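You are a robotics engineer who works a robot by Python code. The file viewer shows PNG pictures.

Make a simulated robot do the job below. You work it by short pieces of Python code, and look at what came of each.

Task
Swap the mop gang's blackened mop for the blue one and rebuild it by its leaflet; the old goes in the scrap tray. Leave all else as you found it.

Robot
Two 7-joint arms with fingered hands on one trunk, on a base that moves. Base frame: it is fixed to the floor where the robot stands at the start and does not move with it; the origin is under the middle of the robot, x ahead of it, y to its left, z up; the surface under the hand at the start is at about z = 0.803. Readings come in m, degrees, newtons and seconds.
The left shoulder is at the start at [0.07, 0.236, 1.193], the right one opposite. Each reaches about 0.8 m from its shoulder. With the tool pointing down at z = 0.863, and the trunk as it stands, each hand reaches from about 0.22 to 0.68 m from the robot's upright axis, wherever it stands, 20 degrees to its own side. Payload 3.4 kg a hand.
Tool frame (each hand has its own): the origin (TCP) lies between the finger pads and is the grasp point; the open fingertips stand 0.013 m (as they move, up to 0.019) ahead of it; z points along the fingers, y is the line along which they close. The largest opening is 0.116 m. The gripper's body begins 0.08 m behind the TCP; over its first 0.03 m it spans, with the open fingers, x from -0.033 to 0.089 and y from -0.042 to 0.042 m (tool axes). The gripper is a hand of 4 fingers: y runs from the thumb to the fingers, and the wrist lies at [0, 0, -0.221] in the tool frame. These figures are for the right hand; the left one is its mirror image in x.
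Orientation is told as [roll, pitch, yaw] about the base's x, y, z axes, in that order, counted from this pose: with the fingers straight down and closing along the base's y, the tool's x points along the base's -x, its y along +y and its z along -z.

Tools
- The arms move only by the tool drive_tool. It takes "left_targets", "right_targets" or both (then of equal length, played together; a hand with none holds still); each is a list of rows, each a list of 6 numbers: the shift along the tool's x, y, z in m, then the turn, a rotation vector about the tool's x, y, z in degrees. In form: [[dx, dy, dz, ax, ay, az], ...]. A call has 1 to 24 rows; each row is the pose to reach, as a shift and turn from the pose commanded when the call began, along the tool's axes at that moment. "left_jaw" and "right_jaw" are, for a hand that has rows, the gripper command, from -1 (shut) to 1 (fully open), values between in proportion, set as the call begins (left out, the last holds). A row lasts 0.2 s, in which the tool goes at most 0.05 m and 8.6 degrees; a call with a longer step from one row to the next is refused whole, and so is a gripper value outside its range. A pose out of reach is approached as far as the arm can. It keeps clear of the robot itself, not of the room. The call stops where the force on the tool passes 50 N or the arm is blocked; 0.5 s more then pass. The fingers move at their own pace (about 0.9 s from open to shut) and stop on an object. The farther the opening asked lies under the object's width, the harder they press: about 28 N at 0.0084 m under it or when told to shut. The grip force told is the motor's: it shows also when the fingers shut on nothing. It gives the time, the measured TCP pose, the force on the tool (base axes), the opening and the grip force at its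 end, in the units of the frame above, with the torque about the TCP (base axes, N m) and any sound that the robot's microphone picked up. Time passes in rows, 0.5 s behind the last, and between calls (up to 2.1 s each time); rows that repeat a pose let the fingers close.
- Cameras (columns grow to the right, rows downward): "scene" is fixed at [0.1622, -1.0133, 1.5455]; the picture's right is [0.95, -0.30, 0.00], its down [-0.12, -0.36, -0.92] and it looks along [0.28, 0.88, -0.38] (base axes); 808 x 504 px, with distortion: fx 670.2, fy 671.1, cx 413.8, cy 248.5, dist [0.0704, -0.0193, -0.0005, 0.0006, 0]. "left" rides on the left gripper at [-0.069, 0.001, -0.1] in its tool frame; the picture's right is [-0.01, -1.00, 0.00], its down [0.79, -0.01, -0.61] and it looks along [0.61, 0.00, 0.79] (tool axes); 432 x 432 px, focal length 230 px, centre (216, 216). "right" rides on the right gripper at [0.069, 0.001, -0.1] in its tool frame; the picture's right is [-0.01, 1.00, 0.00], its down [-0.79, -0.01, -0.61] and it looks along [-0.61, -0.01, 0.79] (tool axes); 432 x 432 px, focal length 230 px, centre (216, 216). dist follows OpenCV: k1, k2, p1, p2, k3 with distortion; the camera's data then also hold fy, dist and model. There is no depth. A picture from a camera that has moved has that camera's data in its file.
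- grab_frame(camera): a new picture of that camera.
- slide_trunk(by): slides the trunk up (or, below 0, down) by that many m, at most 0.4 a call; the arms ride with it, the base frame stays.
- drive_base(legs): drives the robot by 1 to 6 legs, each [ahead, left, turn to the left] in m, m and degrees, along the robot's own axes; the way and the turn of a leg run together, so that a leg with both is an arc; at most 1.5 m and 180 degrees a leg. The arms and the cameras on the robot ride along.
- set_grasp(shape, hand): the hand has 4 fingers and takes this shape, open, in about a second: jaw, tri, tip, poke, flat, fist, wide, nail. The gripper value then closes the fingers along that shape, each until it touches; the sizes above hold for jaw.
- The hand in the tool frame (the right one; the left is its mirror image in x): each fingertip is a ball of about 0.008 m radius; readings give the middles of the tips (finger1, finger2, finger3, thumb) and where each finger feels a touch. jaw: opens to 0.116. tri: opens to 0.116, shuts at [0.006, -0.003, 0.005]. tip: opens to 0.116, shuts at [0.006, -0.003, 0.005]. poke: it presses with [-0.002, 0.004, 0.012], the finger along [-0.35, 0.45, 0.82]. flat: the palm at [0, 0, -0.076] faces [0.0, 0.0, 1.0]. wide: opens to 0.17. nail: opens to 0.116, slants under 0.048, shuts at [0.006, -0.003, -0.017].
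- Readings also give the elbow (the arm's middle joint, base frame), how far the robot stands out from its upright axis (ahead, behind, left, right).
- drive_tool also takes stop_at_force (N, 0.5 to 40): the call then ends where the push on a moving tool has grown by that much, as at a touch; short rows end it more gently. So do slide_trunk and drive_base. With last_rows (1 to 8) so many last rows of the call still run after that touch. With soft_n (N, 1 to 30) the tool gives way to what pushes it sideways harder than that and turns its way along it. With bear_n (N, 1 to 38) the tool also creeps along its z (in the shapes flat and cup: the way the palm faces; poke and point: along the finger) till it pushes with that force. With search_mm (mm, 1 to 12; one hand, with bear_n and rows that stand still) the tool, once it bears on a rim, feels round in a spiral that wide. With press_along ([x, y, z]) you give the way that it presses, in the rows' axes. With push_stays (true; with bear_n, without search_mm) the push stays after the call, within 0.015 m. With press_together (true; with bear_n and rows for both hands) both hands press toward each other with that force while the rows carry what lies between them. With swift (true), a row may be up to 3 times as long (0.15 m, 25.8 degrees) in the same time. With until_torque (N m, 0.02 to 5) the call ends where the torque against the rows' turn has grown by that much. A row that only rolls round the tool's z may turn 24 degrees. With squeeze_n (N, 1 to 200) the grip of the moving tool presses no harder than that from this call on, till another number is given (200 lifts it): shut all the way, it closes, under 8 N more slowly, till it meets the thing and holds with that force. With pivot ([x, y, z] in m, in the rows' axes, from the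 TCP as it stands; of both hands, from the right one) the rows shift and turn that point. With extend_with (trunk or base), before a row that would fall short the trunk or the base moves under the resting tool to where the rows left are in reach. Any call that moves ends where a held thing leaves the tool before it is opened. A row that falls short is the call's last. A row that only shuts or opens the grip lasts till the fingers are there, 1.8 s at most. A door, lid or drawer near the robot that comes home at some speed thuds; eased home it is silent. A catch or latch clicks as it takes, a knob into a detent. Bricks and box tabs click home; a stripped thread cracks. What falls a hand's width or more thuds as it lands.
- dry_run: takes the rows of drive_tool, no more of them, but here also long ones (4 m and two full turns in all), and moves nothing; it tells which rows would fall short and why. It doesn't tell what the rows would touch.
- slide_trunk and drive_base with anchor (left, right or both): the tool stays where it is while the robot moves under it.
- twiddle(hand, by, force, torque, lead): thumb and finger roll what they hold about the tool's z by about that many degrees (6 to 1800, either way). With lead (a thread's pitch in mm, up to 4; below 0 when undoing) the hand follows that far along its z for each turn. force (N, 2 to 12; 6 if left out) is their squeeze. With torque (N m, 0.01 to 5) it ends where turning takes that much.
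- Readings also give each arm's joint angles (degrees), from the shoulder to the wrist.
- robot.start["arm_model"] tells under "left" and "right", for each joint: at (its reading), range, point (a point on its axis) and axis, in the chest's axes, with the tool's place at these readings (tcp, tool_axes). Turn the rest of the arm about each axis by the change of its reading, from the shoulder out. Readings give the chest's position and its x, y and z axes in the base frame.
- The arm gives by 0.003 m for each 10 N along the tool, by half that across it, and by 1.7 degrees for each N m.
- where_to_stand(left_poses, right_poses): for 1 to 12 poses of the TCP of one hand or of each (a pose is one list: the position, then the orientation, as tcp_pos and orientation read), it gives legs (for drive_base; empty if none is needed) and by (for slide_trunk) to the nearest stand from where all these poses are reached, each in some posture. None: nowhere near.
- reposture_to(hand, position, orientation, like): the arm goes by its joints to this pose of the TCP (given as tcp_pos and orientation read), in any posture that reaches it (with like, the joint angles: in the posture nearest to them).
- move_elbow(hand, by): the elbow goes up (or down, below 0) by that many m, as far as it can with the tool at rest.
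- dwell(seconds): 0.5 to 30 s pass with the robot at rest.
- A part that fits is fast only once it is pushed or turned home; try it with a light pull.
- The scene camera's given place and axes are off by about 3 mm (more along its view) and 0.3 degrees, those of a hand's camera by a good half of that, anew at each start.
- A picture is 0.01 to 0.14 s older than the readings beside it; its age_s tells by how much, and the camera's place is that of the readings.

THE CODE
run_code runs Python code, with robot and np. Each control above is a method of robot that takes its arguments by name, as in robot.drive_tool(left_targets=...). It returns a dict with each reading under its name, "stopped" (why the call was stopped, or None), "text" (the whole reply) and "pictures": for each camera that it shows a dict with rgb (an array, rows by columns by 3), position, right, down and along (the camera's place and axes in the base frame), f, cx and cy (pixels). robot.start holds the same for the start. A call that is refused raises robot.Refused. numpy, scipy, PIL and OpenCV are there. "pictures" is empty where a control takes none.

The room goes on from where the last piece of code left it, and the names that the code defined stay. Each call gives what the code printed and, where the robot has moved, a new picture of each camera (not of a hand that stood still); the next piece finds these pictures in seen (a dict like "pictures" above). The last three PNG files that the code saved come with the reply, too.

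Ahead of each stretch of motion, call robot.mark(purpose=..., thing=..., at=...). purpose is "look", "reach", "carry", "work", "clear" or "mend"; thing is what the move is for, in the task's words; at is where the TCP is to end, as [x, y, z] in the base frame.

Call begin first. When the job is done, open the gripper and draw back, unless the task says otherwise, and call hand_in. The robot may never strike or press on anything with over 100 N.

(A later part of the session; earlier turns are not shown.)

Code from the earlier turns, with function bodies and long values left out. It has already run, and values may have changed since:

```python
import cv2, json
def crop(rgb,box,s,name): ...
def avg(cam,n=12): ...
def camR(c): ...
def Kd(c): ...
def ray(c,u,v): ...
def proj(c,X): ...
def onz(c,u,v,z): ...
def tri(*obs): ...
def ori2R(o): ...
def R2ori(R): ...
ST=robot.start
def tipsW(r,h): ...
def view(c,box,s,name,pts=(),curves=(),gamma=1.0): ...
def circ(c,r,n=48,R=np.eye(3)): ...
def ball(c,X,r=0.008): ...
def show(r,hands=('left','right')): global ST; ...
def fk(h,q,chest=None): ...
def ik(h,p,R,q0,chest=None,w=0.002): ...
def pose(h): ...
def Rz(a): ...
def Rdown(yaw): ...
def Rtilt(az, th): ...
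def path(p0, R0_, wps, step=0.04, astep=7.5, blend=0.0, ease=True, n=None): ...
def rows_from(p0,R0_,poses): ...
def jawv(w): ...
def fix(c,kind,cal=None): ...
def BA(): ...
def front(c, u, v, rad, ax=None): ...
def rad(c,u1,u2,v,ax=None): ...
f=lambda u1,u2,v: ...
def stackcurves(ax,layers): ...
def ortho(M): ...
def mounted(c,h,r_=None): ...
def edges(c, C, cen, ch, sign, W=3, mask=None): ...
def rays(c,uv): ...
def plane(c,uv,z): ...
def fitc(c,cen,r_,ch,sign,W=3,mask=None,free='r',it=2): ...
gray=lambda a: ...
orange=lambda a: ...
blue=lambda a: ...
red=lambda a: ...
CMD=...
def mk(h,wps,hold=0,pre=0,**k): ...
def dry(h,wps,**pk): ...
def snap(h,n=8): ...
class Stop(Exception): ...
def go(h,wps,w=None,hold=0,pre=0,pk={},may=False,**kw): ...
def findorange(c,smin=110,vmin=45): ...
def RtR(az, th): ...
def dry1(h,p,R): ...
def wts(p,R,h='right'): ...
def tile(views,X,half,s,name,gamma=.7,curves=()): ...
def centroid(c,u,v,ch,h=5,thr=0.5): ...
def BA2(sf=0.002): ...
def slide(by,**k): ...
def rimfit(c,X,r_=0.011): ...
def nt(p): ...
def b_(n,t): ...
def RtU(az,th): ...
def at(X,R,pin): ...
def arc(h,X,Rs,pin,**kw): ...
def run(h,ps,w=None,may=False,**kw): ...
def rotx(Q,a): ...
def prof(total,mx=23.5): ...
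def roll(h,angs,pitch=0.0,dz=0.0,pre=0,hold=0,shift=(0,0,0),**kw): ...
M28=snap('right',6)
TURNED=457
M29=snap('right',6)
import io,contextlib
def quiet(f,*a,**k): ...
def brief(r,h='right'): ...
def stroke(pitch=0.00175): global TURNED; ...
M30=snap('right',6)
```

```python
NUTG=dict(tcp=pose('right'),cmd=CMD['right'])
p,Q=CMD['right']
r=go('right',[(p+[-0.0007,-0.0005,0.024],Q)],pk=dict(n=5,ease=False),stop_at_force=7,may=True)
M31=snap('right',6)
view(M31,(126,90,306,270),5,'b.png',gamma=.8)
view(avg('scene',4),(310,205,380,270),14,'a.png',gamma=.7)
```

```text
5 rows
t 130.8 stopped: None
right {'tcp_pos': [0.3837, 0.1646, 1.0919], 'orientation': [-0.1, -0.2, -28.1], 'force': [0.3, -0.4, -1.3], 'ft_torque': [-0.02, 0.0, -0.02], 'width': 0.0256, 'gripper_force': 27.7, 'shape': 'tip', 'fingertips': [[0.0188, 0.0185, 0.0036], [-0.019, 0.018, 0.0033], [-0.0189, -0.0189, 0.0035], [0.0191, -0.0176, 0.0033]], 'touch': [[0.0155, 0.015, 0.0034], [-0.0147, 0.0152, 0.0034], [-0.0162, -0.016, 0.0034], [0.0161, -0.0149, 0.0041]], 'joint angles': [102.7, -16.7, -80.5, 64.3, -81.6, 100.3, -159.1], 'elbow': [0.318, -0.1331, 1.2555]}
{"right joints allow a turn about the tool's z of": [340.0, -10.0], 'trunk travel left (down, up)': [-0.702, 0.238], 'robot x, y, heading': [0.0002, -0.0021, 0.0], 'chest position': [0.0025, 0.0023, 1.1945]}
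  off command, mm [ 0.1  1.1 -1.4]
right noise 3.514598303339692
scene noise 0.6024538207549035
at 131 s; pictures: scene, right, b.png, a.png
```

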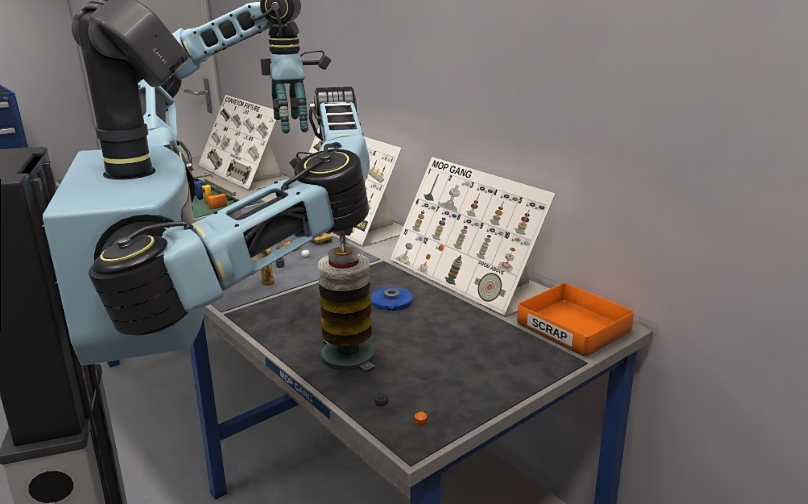

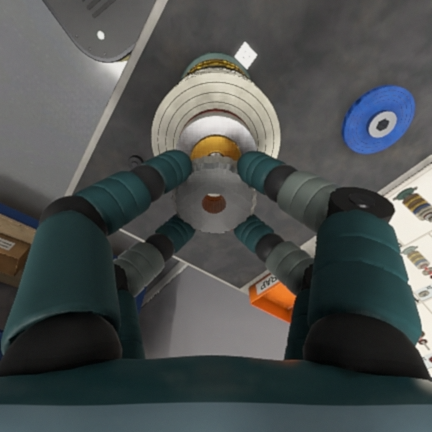

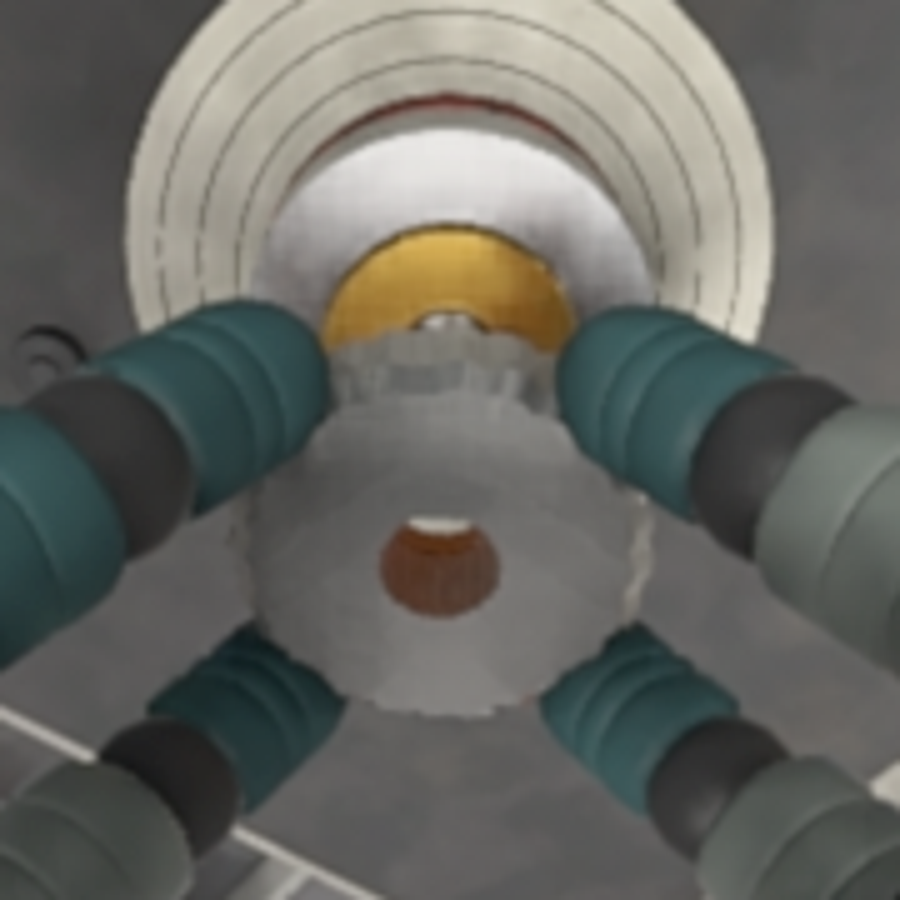

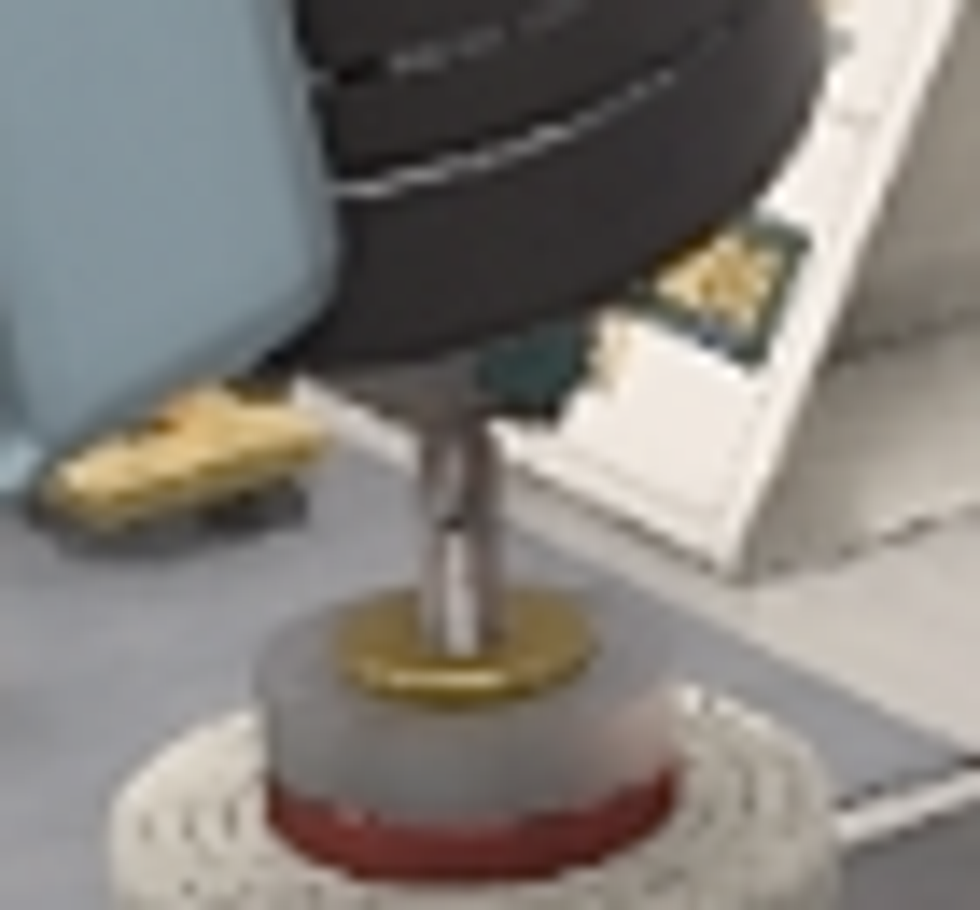

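```python
PNUT=np.array([0.535,-0.052]);Q=Rdown(250)
robot.mark(purpose='carry',thing='nut',at=[*map(float,PNUT),0.821])
p,Q0=CMD['right']
r=go('right',[(p+[0.003,-0.005,0.018],Q0),([0.47,0.04,1.08],Rdown(295)),([*PNUT,0.92],Rdown(255)),([*PNUT,0.831],Q)],pk=dict(blend=0.8,step=0.045,astep=8.2))
r=go('right',[([*PNUT,0.812],Q)],pk=dict(n=6,ease=False),stop_at_force=2.5,may=True)
M32=snap('right',6)
view(M32,(126,90,306,270),5,'b.png',gamma=.8)
```

```text
13 rows
t 134.3 stopped: None
right {'tcp_pos': [0.5384, -0.0493, 0.8309], 'orientation': [0.3, -0.1, -110.2], 'force': [-0.2, 0.1, -1.9], 'ft_torque': [0.03, 0.04, -0.01], 'width': 0.0255, 'gripper_force': 28.6, 'shape': 'tip', 'fingertips': [[0.0188, 0.0185, 0.0036], [-0.019, 0.018, 0.0033], [-0.0189, -0.0189, 0.0035], [0.0189, -0.0175, 0.0042]], 'touch': [[0.0156, 0.0145, 0.0041], [-0.0153, 0.015, 0.0032], [-0.0158, -0.0159, 0.0041], [0.0152, -0.0152, 0.0033]], 'joint angles': [77.1, 12.6, -97.0, 63.9, -97.6, 75.5, -106.8], 'elbow': [0.3357, -0.2688, 1.1318]}
{"right joints allow a turn about the tool's z of": [280.0, -60.0], 'trunk travel left (down, up)': [-0.702, 0.238], 'robot x, y, heading': [0.0002, -0.0021, 0.0], 'chest position': [0.003, 0.0019, 1.1959]}
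  off command, mm [ 3.4  2.7 -0.1]
6 rows
t 135.8 stopped: stopped in row 5 (right hand): the force on the tool changed by as much as was asked; the commanded pose now lies on the row's line, as far along as the tool got
right {'tcp_pos': [0.5373, -0.0517, 0.8217], 'orientation': [0.2, -0.2, -110.2], 'force': [-0.2, 0.2, -0.5], 'ft_torque': [0.01, 0.02, -0.01], 'width': 0.0256, 'gripper_force': 28.0, 'shape': 'tip', 'fingertips': [[0.0188, 0.0185, 0.0036], [-0.019, 0.018, 0.0033], [-0.0189, -0.0189, 0.0035], [0.0189, -0.0175, 0.0042]], 'touch': [[0.0162, 0.0156, 0.0038], [-0.0153, 0.0145, 0.0028], [-0.0162, -0.0147, 0.0039], [0.0161, -0.0145, 0.0039]], 'joint angles': [76.3, 12.5, -97.3, 63.4, -98.0, 74.8, -107.0], 'elbow': [0.3346, -0.2681, 1.1257]}
{"right joints allow a turn about the tool's z of": [280.0, -60.0], 'trunk travel left (down, up)': [-0.702, 0.238], 'robot x, y, heading': [0.0002, -0.0021, 0.0], 'chest position': [0.003, 0.0018, 1.1959], 'stopped in row 5 (right hand)': "the force on the tool changed by as much as was asked; the commanded pose now lies on the row's line, as far along as the tool got"}
  off command, mm [2.3 0.3 9.7]
right noise 3.558794165670041
at 136 s; pictures: scene, right, b.png
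```

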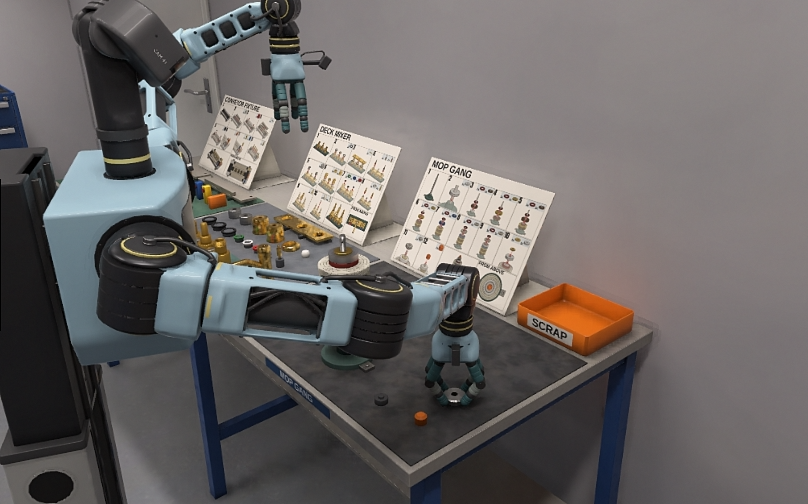

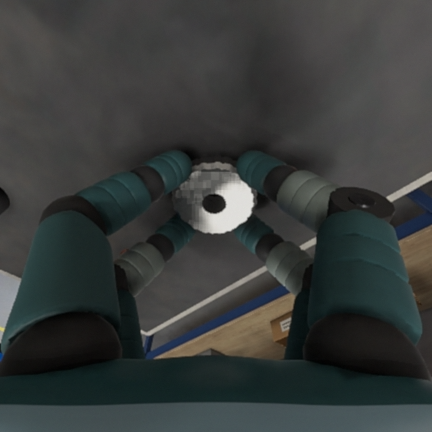

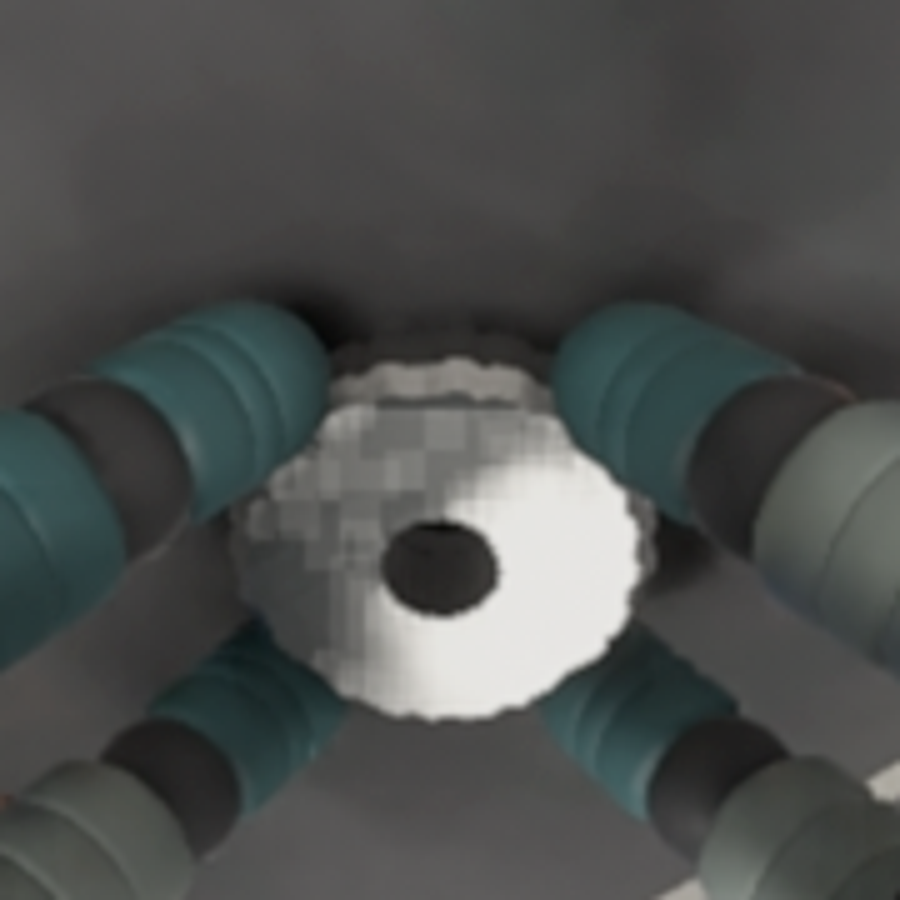

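```python
NUTP=dict(tcp=pose('right'),img=M32)
Q=Rdown(250)
robot.mark(purpose='reach',thing='top white mop with flange and washer',at=[0.3855,0.165,1.0095])
p,Q0=CMD['right']
r=go('right',[(p+[0,0,0.06],Q),([0.52,-0.03,1.02],Q),([0.45,0.075,1.115],Q),([0.3845,0.164,1.11],Q),([0.3845,0.164,1.065],Q)],w=0.116,pre=1,pk=dict(blend=0.8,step=0.045))
M33=snap('right',10); p,Q=M33['tcp']; print(fitc(M33,[*p[:2],1.0105],.0506,gray,-1,W=6,free='z'))
view(M33,(146,90,286,250),7,'b.png',gamma=.8)
view(avg('scene',4),(310,205,380,270),14,'a.png',gamma=.7)
```

```text
14 rows
t 140.3 stopped: None
right {'tcp_pos': [0.3816, 0.1624, 1.0651], 'orientation': [0.0, 0.1, -110.2], 'force': [-0.3, -0.6, -0.8], 'ft_torque': [0.0, 0.03, -0.01], 'width': 0.1154, 'gripper_force': 0.0, 'shape': 'tip', 'fingertips': [[0.0191, 0.0664, 0.0052], [-0.0186, 0.0668, 0.0044], [-0.0193, -0.0658, 0.0056], [0.0182, -0.0667, 0.005]], 'joint angles': [100.9, -15.2, -83.8, 68.0, -81.6, 96.8, -75.6], 'elbow': [0.3187, -0.1376, 1.247]}
{"right joints allow a turn about the tool's z of": [250.0, -90.0], 'trunk travel left (down, up)': [-0.702, 0.238], 'robot x, y, heading': [0.0002, -0.0021, 0.0], 'chest position': [0.0022, 0.0027, 1.1964]}
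  off command, mm [-2.9 -1.6  0.1]
right noise 3.0605918989977843
(array([0.3851, 0.1645, 1.0105]), 0.0506, 120, 0.08)
scene noise 0.6024449577969958
at 140 s; pictures: scene, right, b.png, a.png
```

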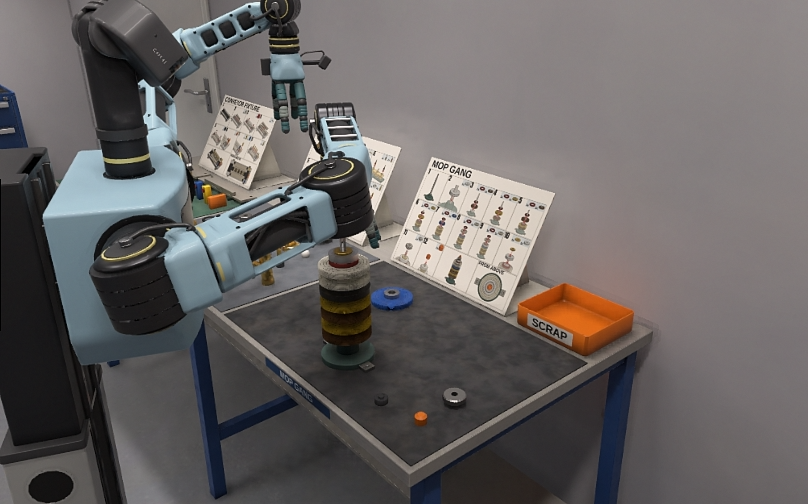

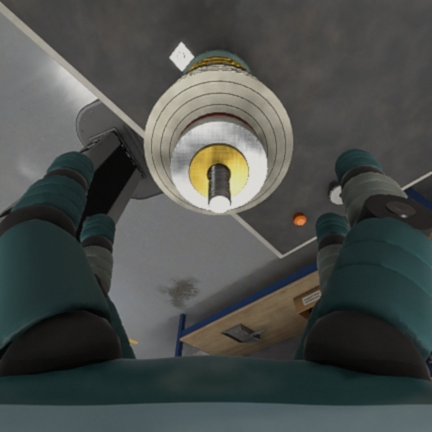

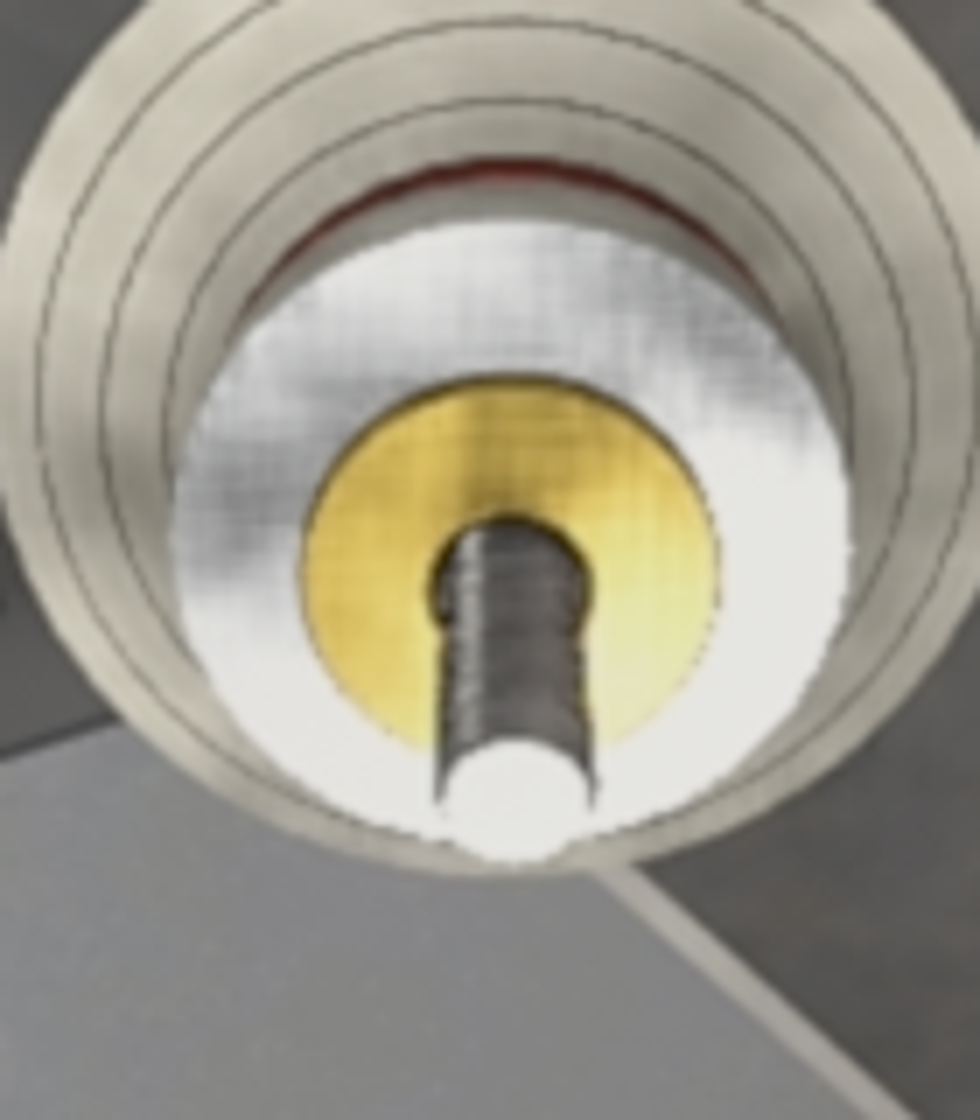

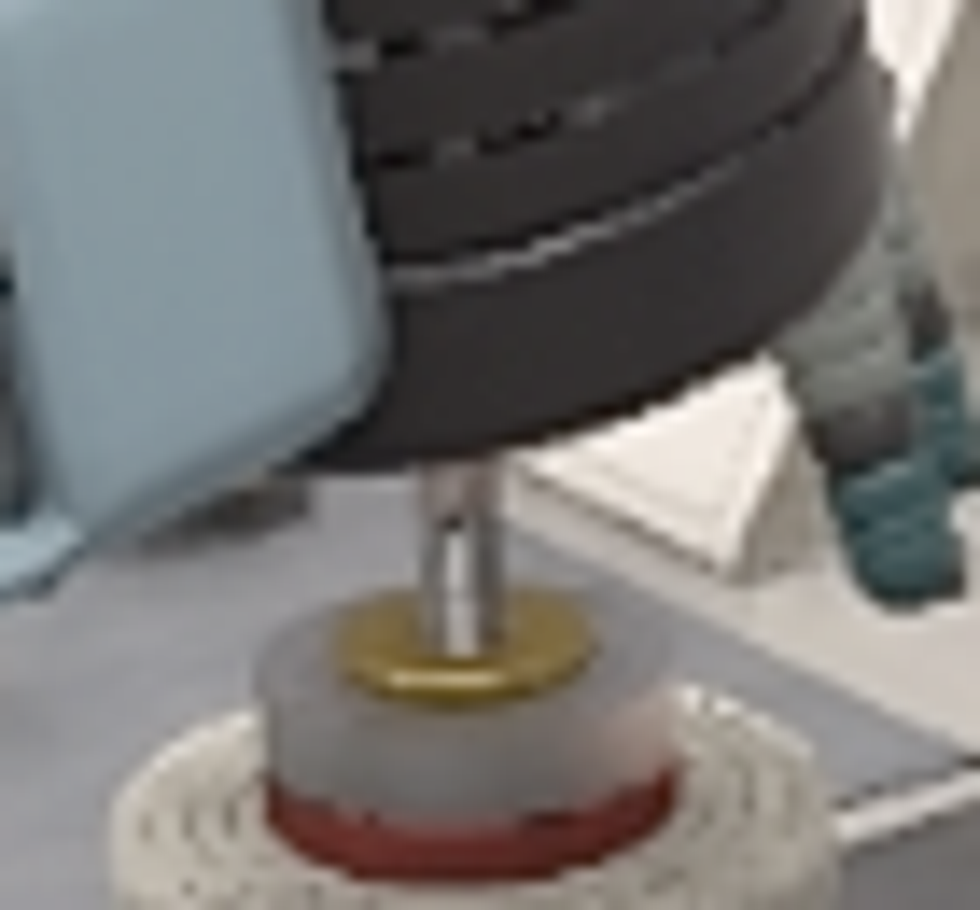

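```python
import re
def truecmd(h):
    t=robot.dry_run(**{h+'_targets':[[0,0,0,0,0,0]]})['text']
    F=np.array(json.loads(re.search(r'\[\[.*\]\]',t).group(0))); Q=CMD[h][1]
    return (F-np.array(ST[h+'_fingertips'])@Q.T).mean(0)
tc=truecmd('right'); print(tc,CMD['right'][0],pose('right')[0])
CMD['right']=(tc,CMD['right'][1]); Q=CMD['right'][1]
r=go('right',[([0.3853,0.1647,1.0095],Q)],pk=dict(step=0.02))
M34=snap('right',8); p,Q=M34['tcp']; print(fitc(M34,[*p[:2],1.0105],.0506,gray,-1,W=6,free='z'))
view(M34,(66,60,366,330),4,'b.png',gamma=.8)
view(avg('scene',4),(295,225,395,300),12,'a.png',gamma=.7)
```

```text
[0.3834 0.1632 1.065 ] [0.3845 0.164  1.065 ] [0.3816 0.1624 1.0651]
4 rows
t 141.8 stopped: None
right {'tcp_pos': [0.384, 0.1645, 1.0101], 'orientation': [0.0, 0.1, -110.2], 'force': [0.1, 0.3, -0.4], 'ft_torque': [-0.02, -0.01, 0.0], 'width': 0.1154, 'gripper_force': 0.1, 'shape': 'tip', 'fingertips': [[0.0191, 0.0664, 0.0052], [-0.0186, 0.0668, 0.0044], [-0.0193, -0.0658, 0.0056], [0.0182, -0.0667, 0.005]], 'joint angles': [95.7, -15.0, -88.8, 69.5, -84.9, 91.4, -75.2], 'elbow': [0.3245, -0.137, 1.2222]}
{"right joints allow a turn about the tool's z of": [250.0, -90.0], 'trunk travel left (down, up)': [-0.702, 0.238], 'robot x, y, heading': [0.0002, -0.0021, 0.0], 'chest position': [0.0023, 0.0027, 1.1963]}
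  off command, mm [-1.3 -0.2  0.6]
right noise 2.9936315002627203
(array([0.385 , 0.1643, 1.0109]), 0.0506, 103, 0.1)
scene noise 0.6031385922991959
at 142 s; pictures: scene, right, b.png, a.png
```

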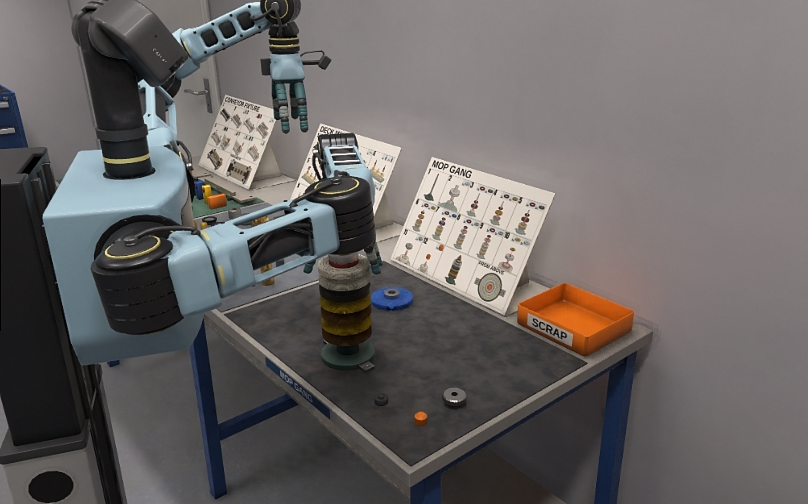

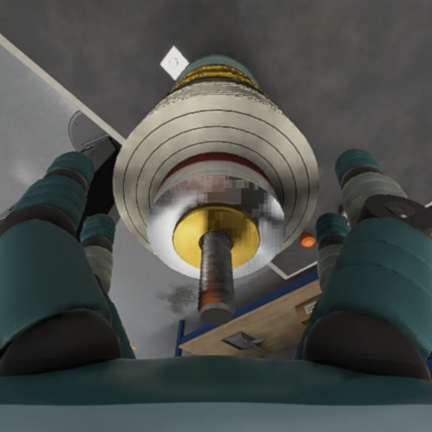

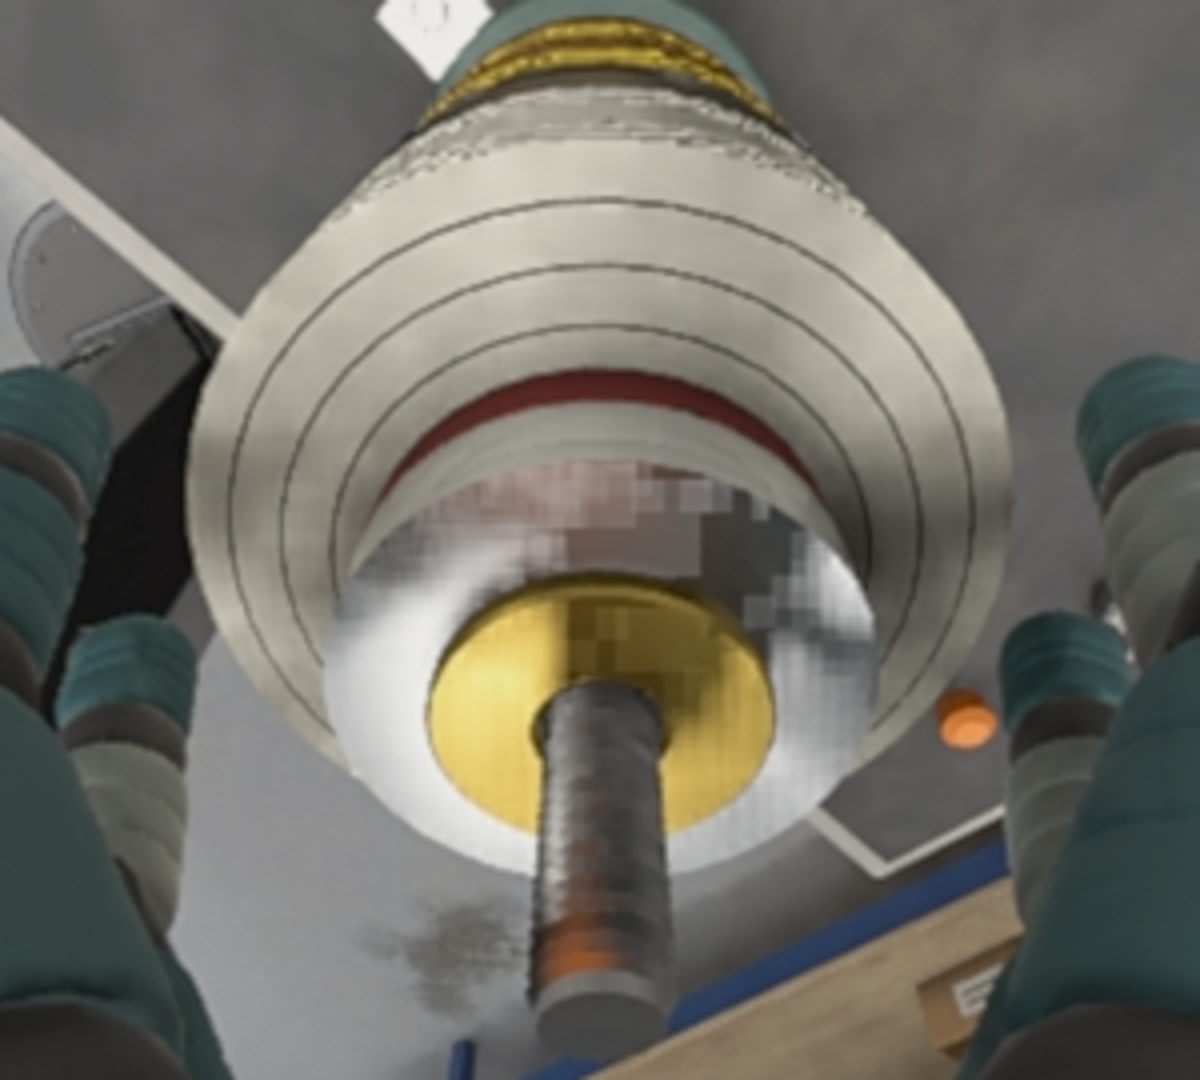

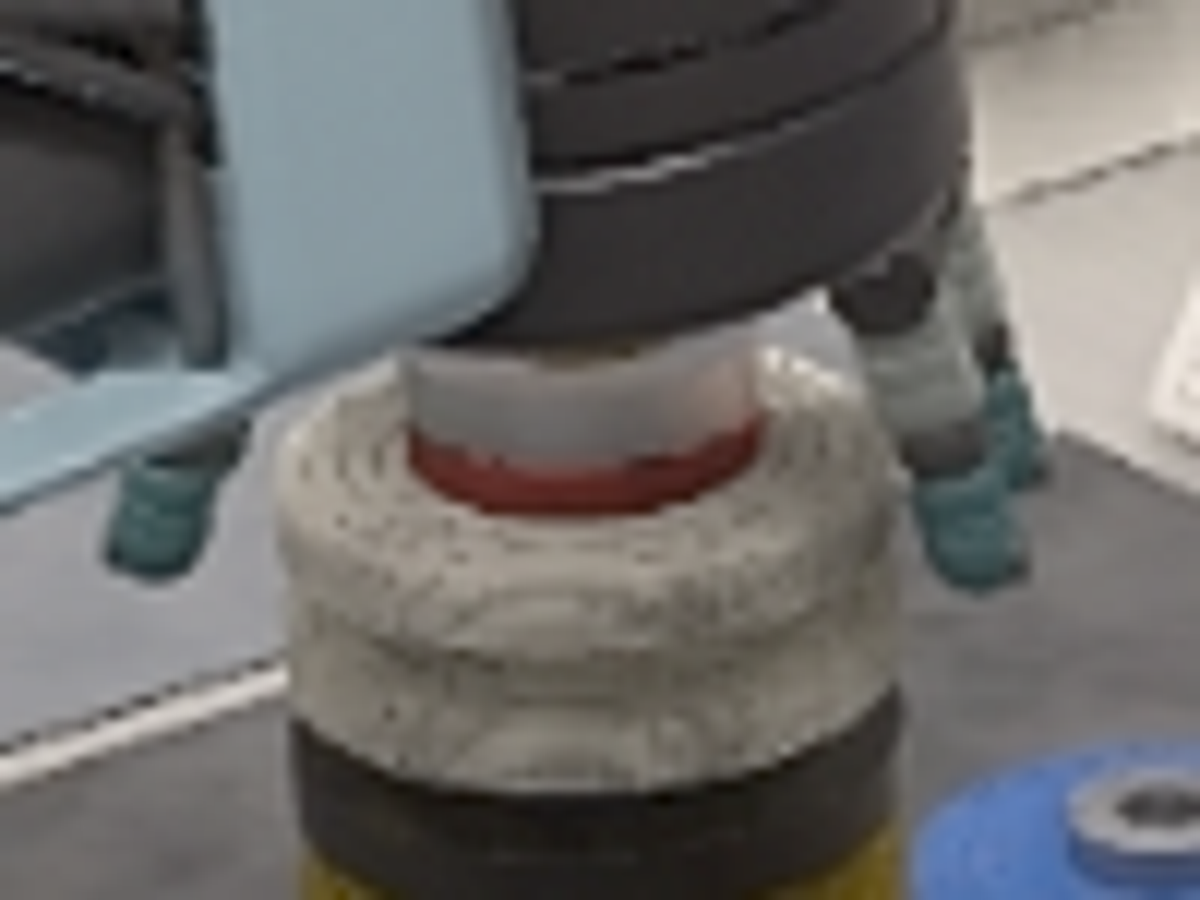

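```python
r=go('right',[],w=0.0,pre=1,squeeze_n=25)
M35=snap('right',8)
view(M35,(66,60,366,330),4,'b.png',gamma=.8)
```

```text
1 rows
t 143.4 stopped: None
right {'tcp_pos': [0.3841, 0.1644, 1.01], 'orientation': [0.0, 0.1, -110.2], 'force': [-0.1, -0.7, 0.7], 'mean force': [0.13, -0.03, -0.14], 'ft_torque': [-0.02, -0.02, 0.0], 'width': 0.0886, 'gripper_force': 25.2, 'shape': 'tip', 'fingertips': [[0.0191, 0.052, 0.0052], [-0.0196, 0.0516, 0.0053], [-0.0199, -0.0509, 0.0055], [0.0196, -0.0503, 0.0054]], 'touch': [[0.017, 0.0471, 0.0031], [-0.0158, 0.0471, 0.003], [-0.0182, -0.0455, 0.0037], [0.0172, -0.0461, 0.0028]], 'joint angles': [95.7, -15.0, -88.8, 69.5, -84.9, 91.4, -75.2], 'elbow': [0.3259, -0.1407, 1.2223]}
{"right joints allow a turn about the tool's z of": [250.0, -90.0], 'trunk travel left (down, up)': [-0.702, 0.238], 'robot x, y, heading': [0.0002, -0.0021, 0.0], 'chest position': [0.0023, 0.0027, 1.1963]}
  off command, mm [-1.2 -0.3  0.5]
right noise 4.495931399912844
at 143 s; pictures: scene, right, b.png
```

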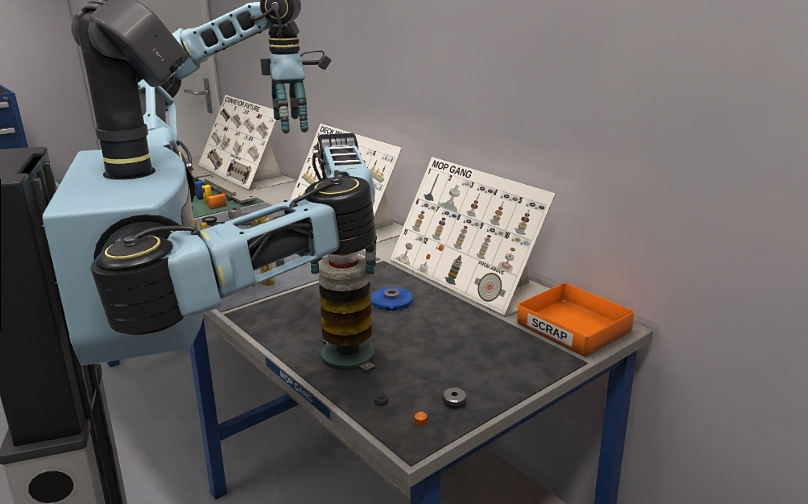

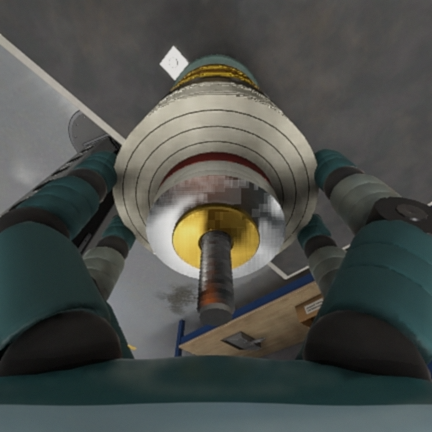

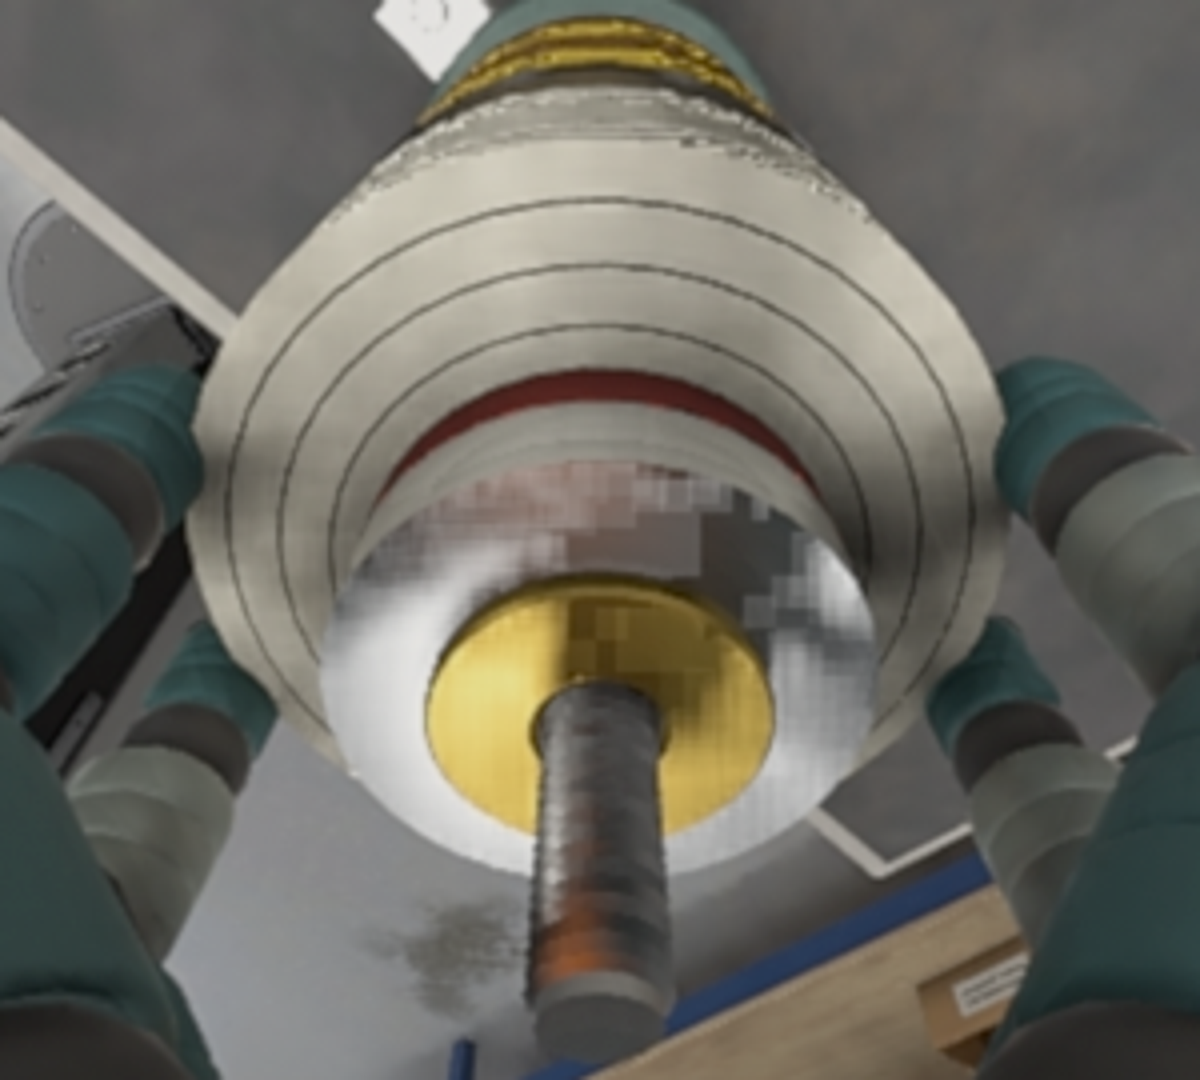

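```python
AG=dict(tcp=pose('right'),cmd=CMD['right'],img=M35)
p,Q=CMD['right']
robot.mark(purpose='work',thing='top white mop with flange and washer',at=[0.3853,0.1647,1.10])
r=go('right',[(p+[0,0,0.09],Q)],pk=dict(n=12,ease=False),stop_at_force=12)
M36=snap('right',8)
view(M36,(66,60,366,330),4,'b.png',gamma=.8)
view(avg('scene',4),(295,200,395,300),10,'a.png',gamma=.7)
```

```text
12 rows
t 147.7 stopped: None
right {'tcp_pos': [0.3851, 0.1658, 1.0978], 'orientation': [-0.1, 0.1, -110.1], 'force': [-0.4, -0.1, -2.0], 'ft_torque': [-0.01, 0.03, -0.02], 'width': 0.0867, 'gripper_force': 24.7, 'shape': 'tip', 'fingertips': [[0.0191, 0.052, 0.0052], [-0.0196, 0.0516, 0.0053], [-0.0192, -0.0499, 0.006], [0.019, -0.0493, 0.0047]], 'touch': [[0.0164, 0.0482, 0.0027], [-0.017, 0.0479, 0.0027], [-0.017, -0.0452, 0.0035], [0.0168, -0.0459, 0.0051]], 'joint angles': [104.3, -17.0, -81.1, 63.2, -79.8, 99.9, -77.7], 'elbow': [0.3151, -0.1316, 1.2639]}
{"right joints allow a turn about the tool's z of": [250.0, -90.0], 'trunk travel left (down, up)': [-0.702, 0.238], 'robot x, y, heading': [0.0002, -0.0021, 0.0], 'chest position': [0.0025, 0.0028, 1.1963]}
  off command, mm [-0.2  1.1 -1.7]
right noise 4.335864432431469
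scene noise 0.6022792398906709
at 148 s; pictures: scene, right, b.png, a.png
```

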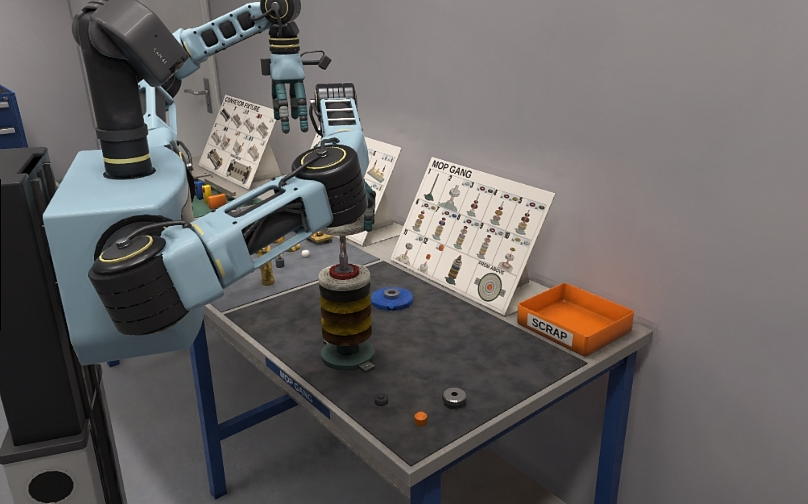

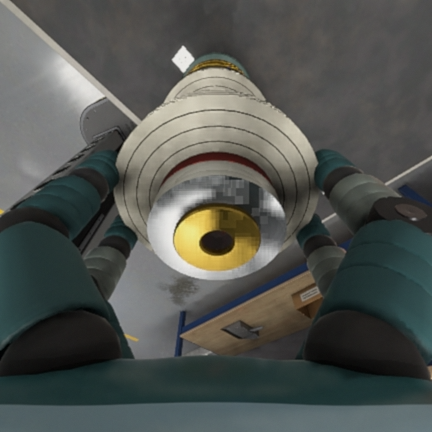

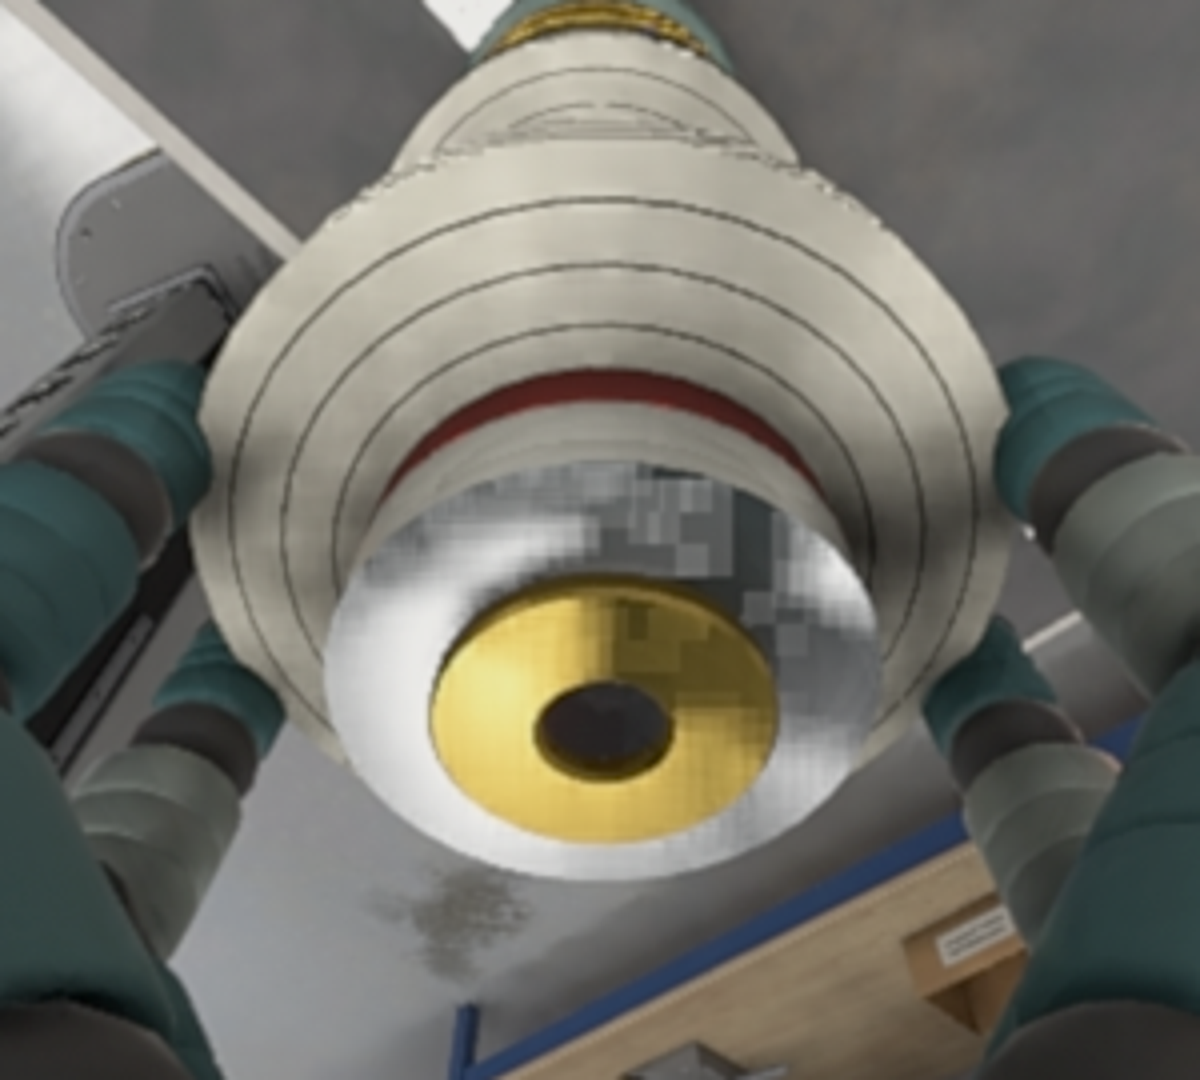

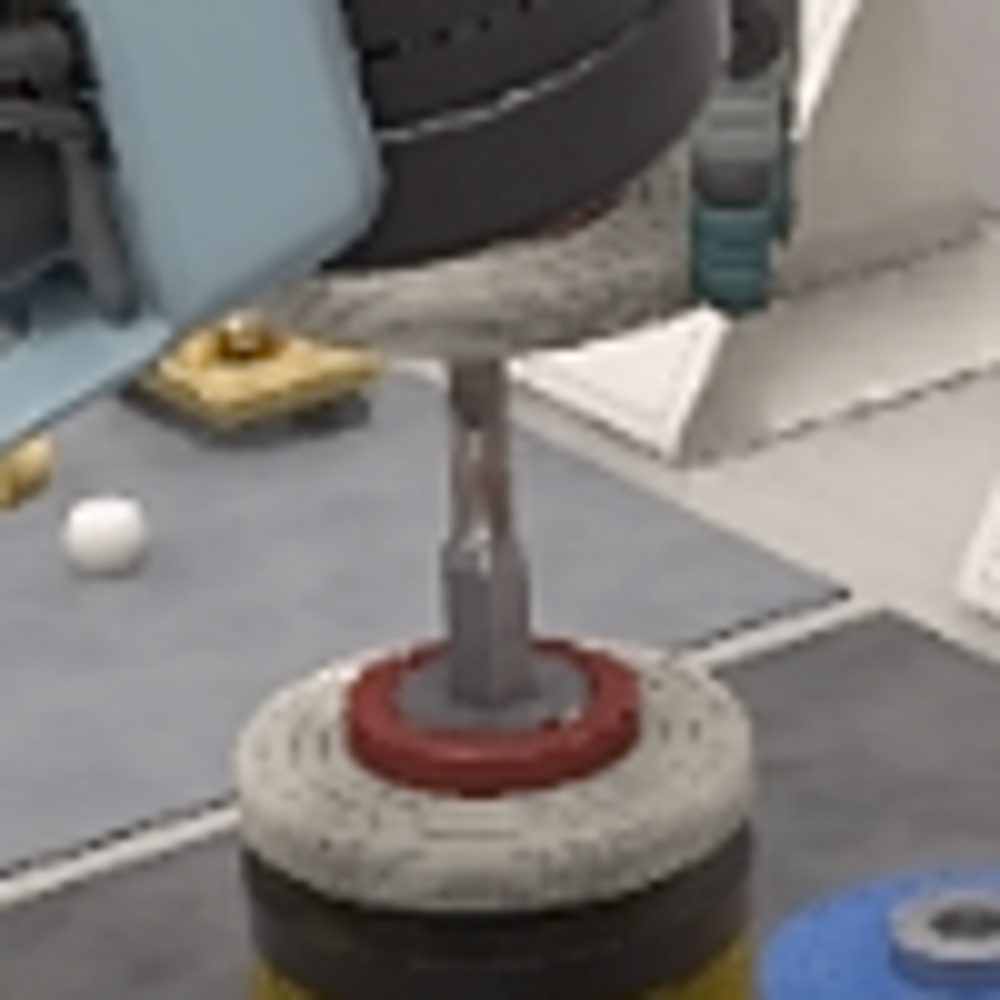

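```python
PA=np.array([0.512,0.066]);p,Q=CMD['right']
robot.mark(purpose='carry',thing='top white mop with flange and washer',at=[*map(float,PA),0.819])
r=go('right',[([0.505,0.072,1.095],Q),([*PA,0.829],Q)],pk=dict(blend=1.0,step=0.035))
r=go('right',[([*PA,0.810],Q)],pk=dict(n=6,ease=False),stop_at_force=3.5,may=True)
M37=snap('right',8)
view(M37,(66,60,366,330),4,'b.png',gamma=.8)
```

```text
13 rows
t 150.9 stopped: None
right {'tcp_pos': [0.5152, 0.0657, 0.8266], 'orientation': [-0.1, 0.1, -110.1], 'force': [0.7, -0.5, -1.5], 'ft_torque': [-0.03, 0.01, -0.01], 'width': 0.0866, 'gripper_force': 24.3, 'shape': 'tip', 'fingertips': [[0.0191, 0.052, 0.0052], [-0.0196, 0.0516, 0.0053], [-0.0192, -0.0499, 0.006], [0.019, -0.0493, 0.0047]], 'touch': [[0.0165, 0.0476, 0.0025], [-0.0173, 0.0477, 0.0036], [-0.0171, -0.0453, 0.0032], [0.0169, -0.0461, 0.0038]], 'joint angles': [76.3, -8.9, -99.1, 46.2, -95.2, 75.5, -103.1], 'elbow': [0.3285, -0.1642, 1.1314]}
{"right joints allow a turn about the tool's z of": [270.0, -60.0], 'trunk travel left (down, up)': [-0.702, 0.238], 'robot x, y, heading': [0.0002, -0.0021, 0.0], 'chest position': [0.0037, 0.0013, 1.1951]}
  off command, mm [ 3.2 -0.3 -2.4]
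6 rows
t 152.7 stopped: stopped in row 6 (right hand): the force on the tool changed by as much as was asked; the commanded pose now lies on the row's line, as far along as the tool got
right {'tcp_pos': [0.5141, 0.0675, 0.8159], 'orientation': [-0.2, 0.0, -110.1], 'force': [0.5, -1.0, -0.2], 'ft_torque': [0.0, 0.09, 0.0], 'width': 0.0866, 'gripper_force': 24.9, 'shape': 'tip', 'fingertips': [[0.0191, 0.052, 0.0052], [-0.0196, 0.0516, 0.0053], [-0.0192, -0.0499, 0.006], [0.019, -0.0493, 0.0047]], 'touch': [[0.0172, 0.048, 0.0029], [-0.0166, 0.0474, 0.0033], [-0.0165, -0.0466, 0.0051], [0.0168, -0.0466, 0.004]], 'joint angles': [74.9, -10.1, -99.6, 43.8, -95.5, 74.5, -104.0], 'elbow': [0.3229, -0.1599, 1.122]}
{"right joints allow a turn about the tool's z of": [280.0, -60.0], 'trunk travel left (down, up)': [-0.702, 0.238], 'robot x, y, heading': [0.0002, -0.0021, 0.0], 'chest position': [0.0036, 0.001, 1.1951], 'stopped in row 6 (right hand)': "the force on the tool changed by as much as was asked; the commanded pose now lies on the row's line, as far along as the tool got"}
  off command, mm [2.1 1.5 5.9]
right noise 3.868261333054653
at 153 s; pictures: scene, right, b.png
```

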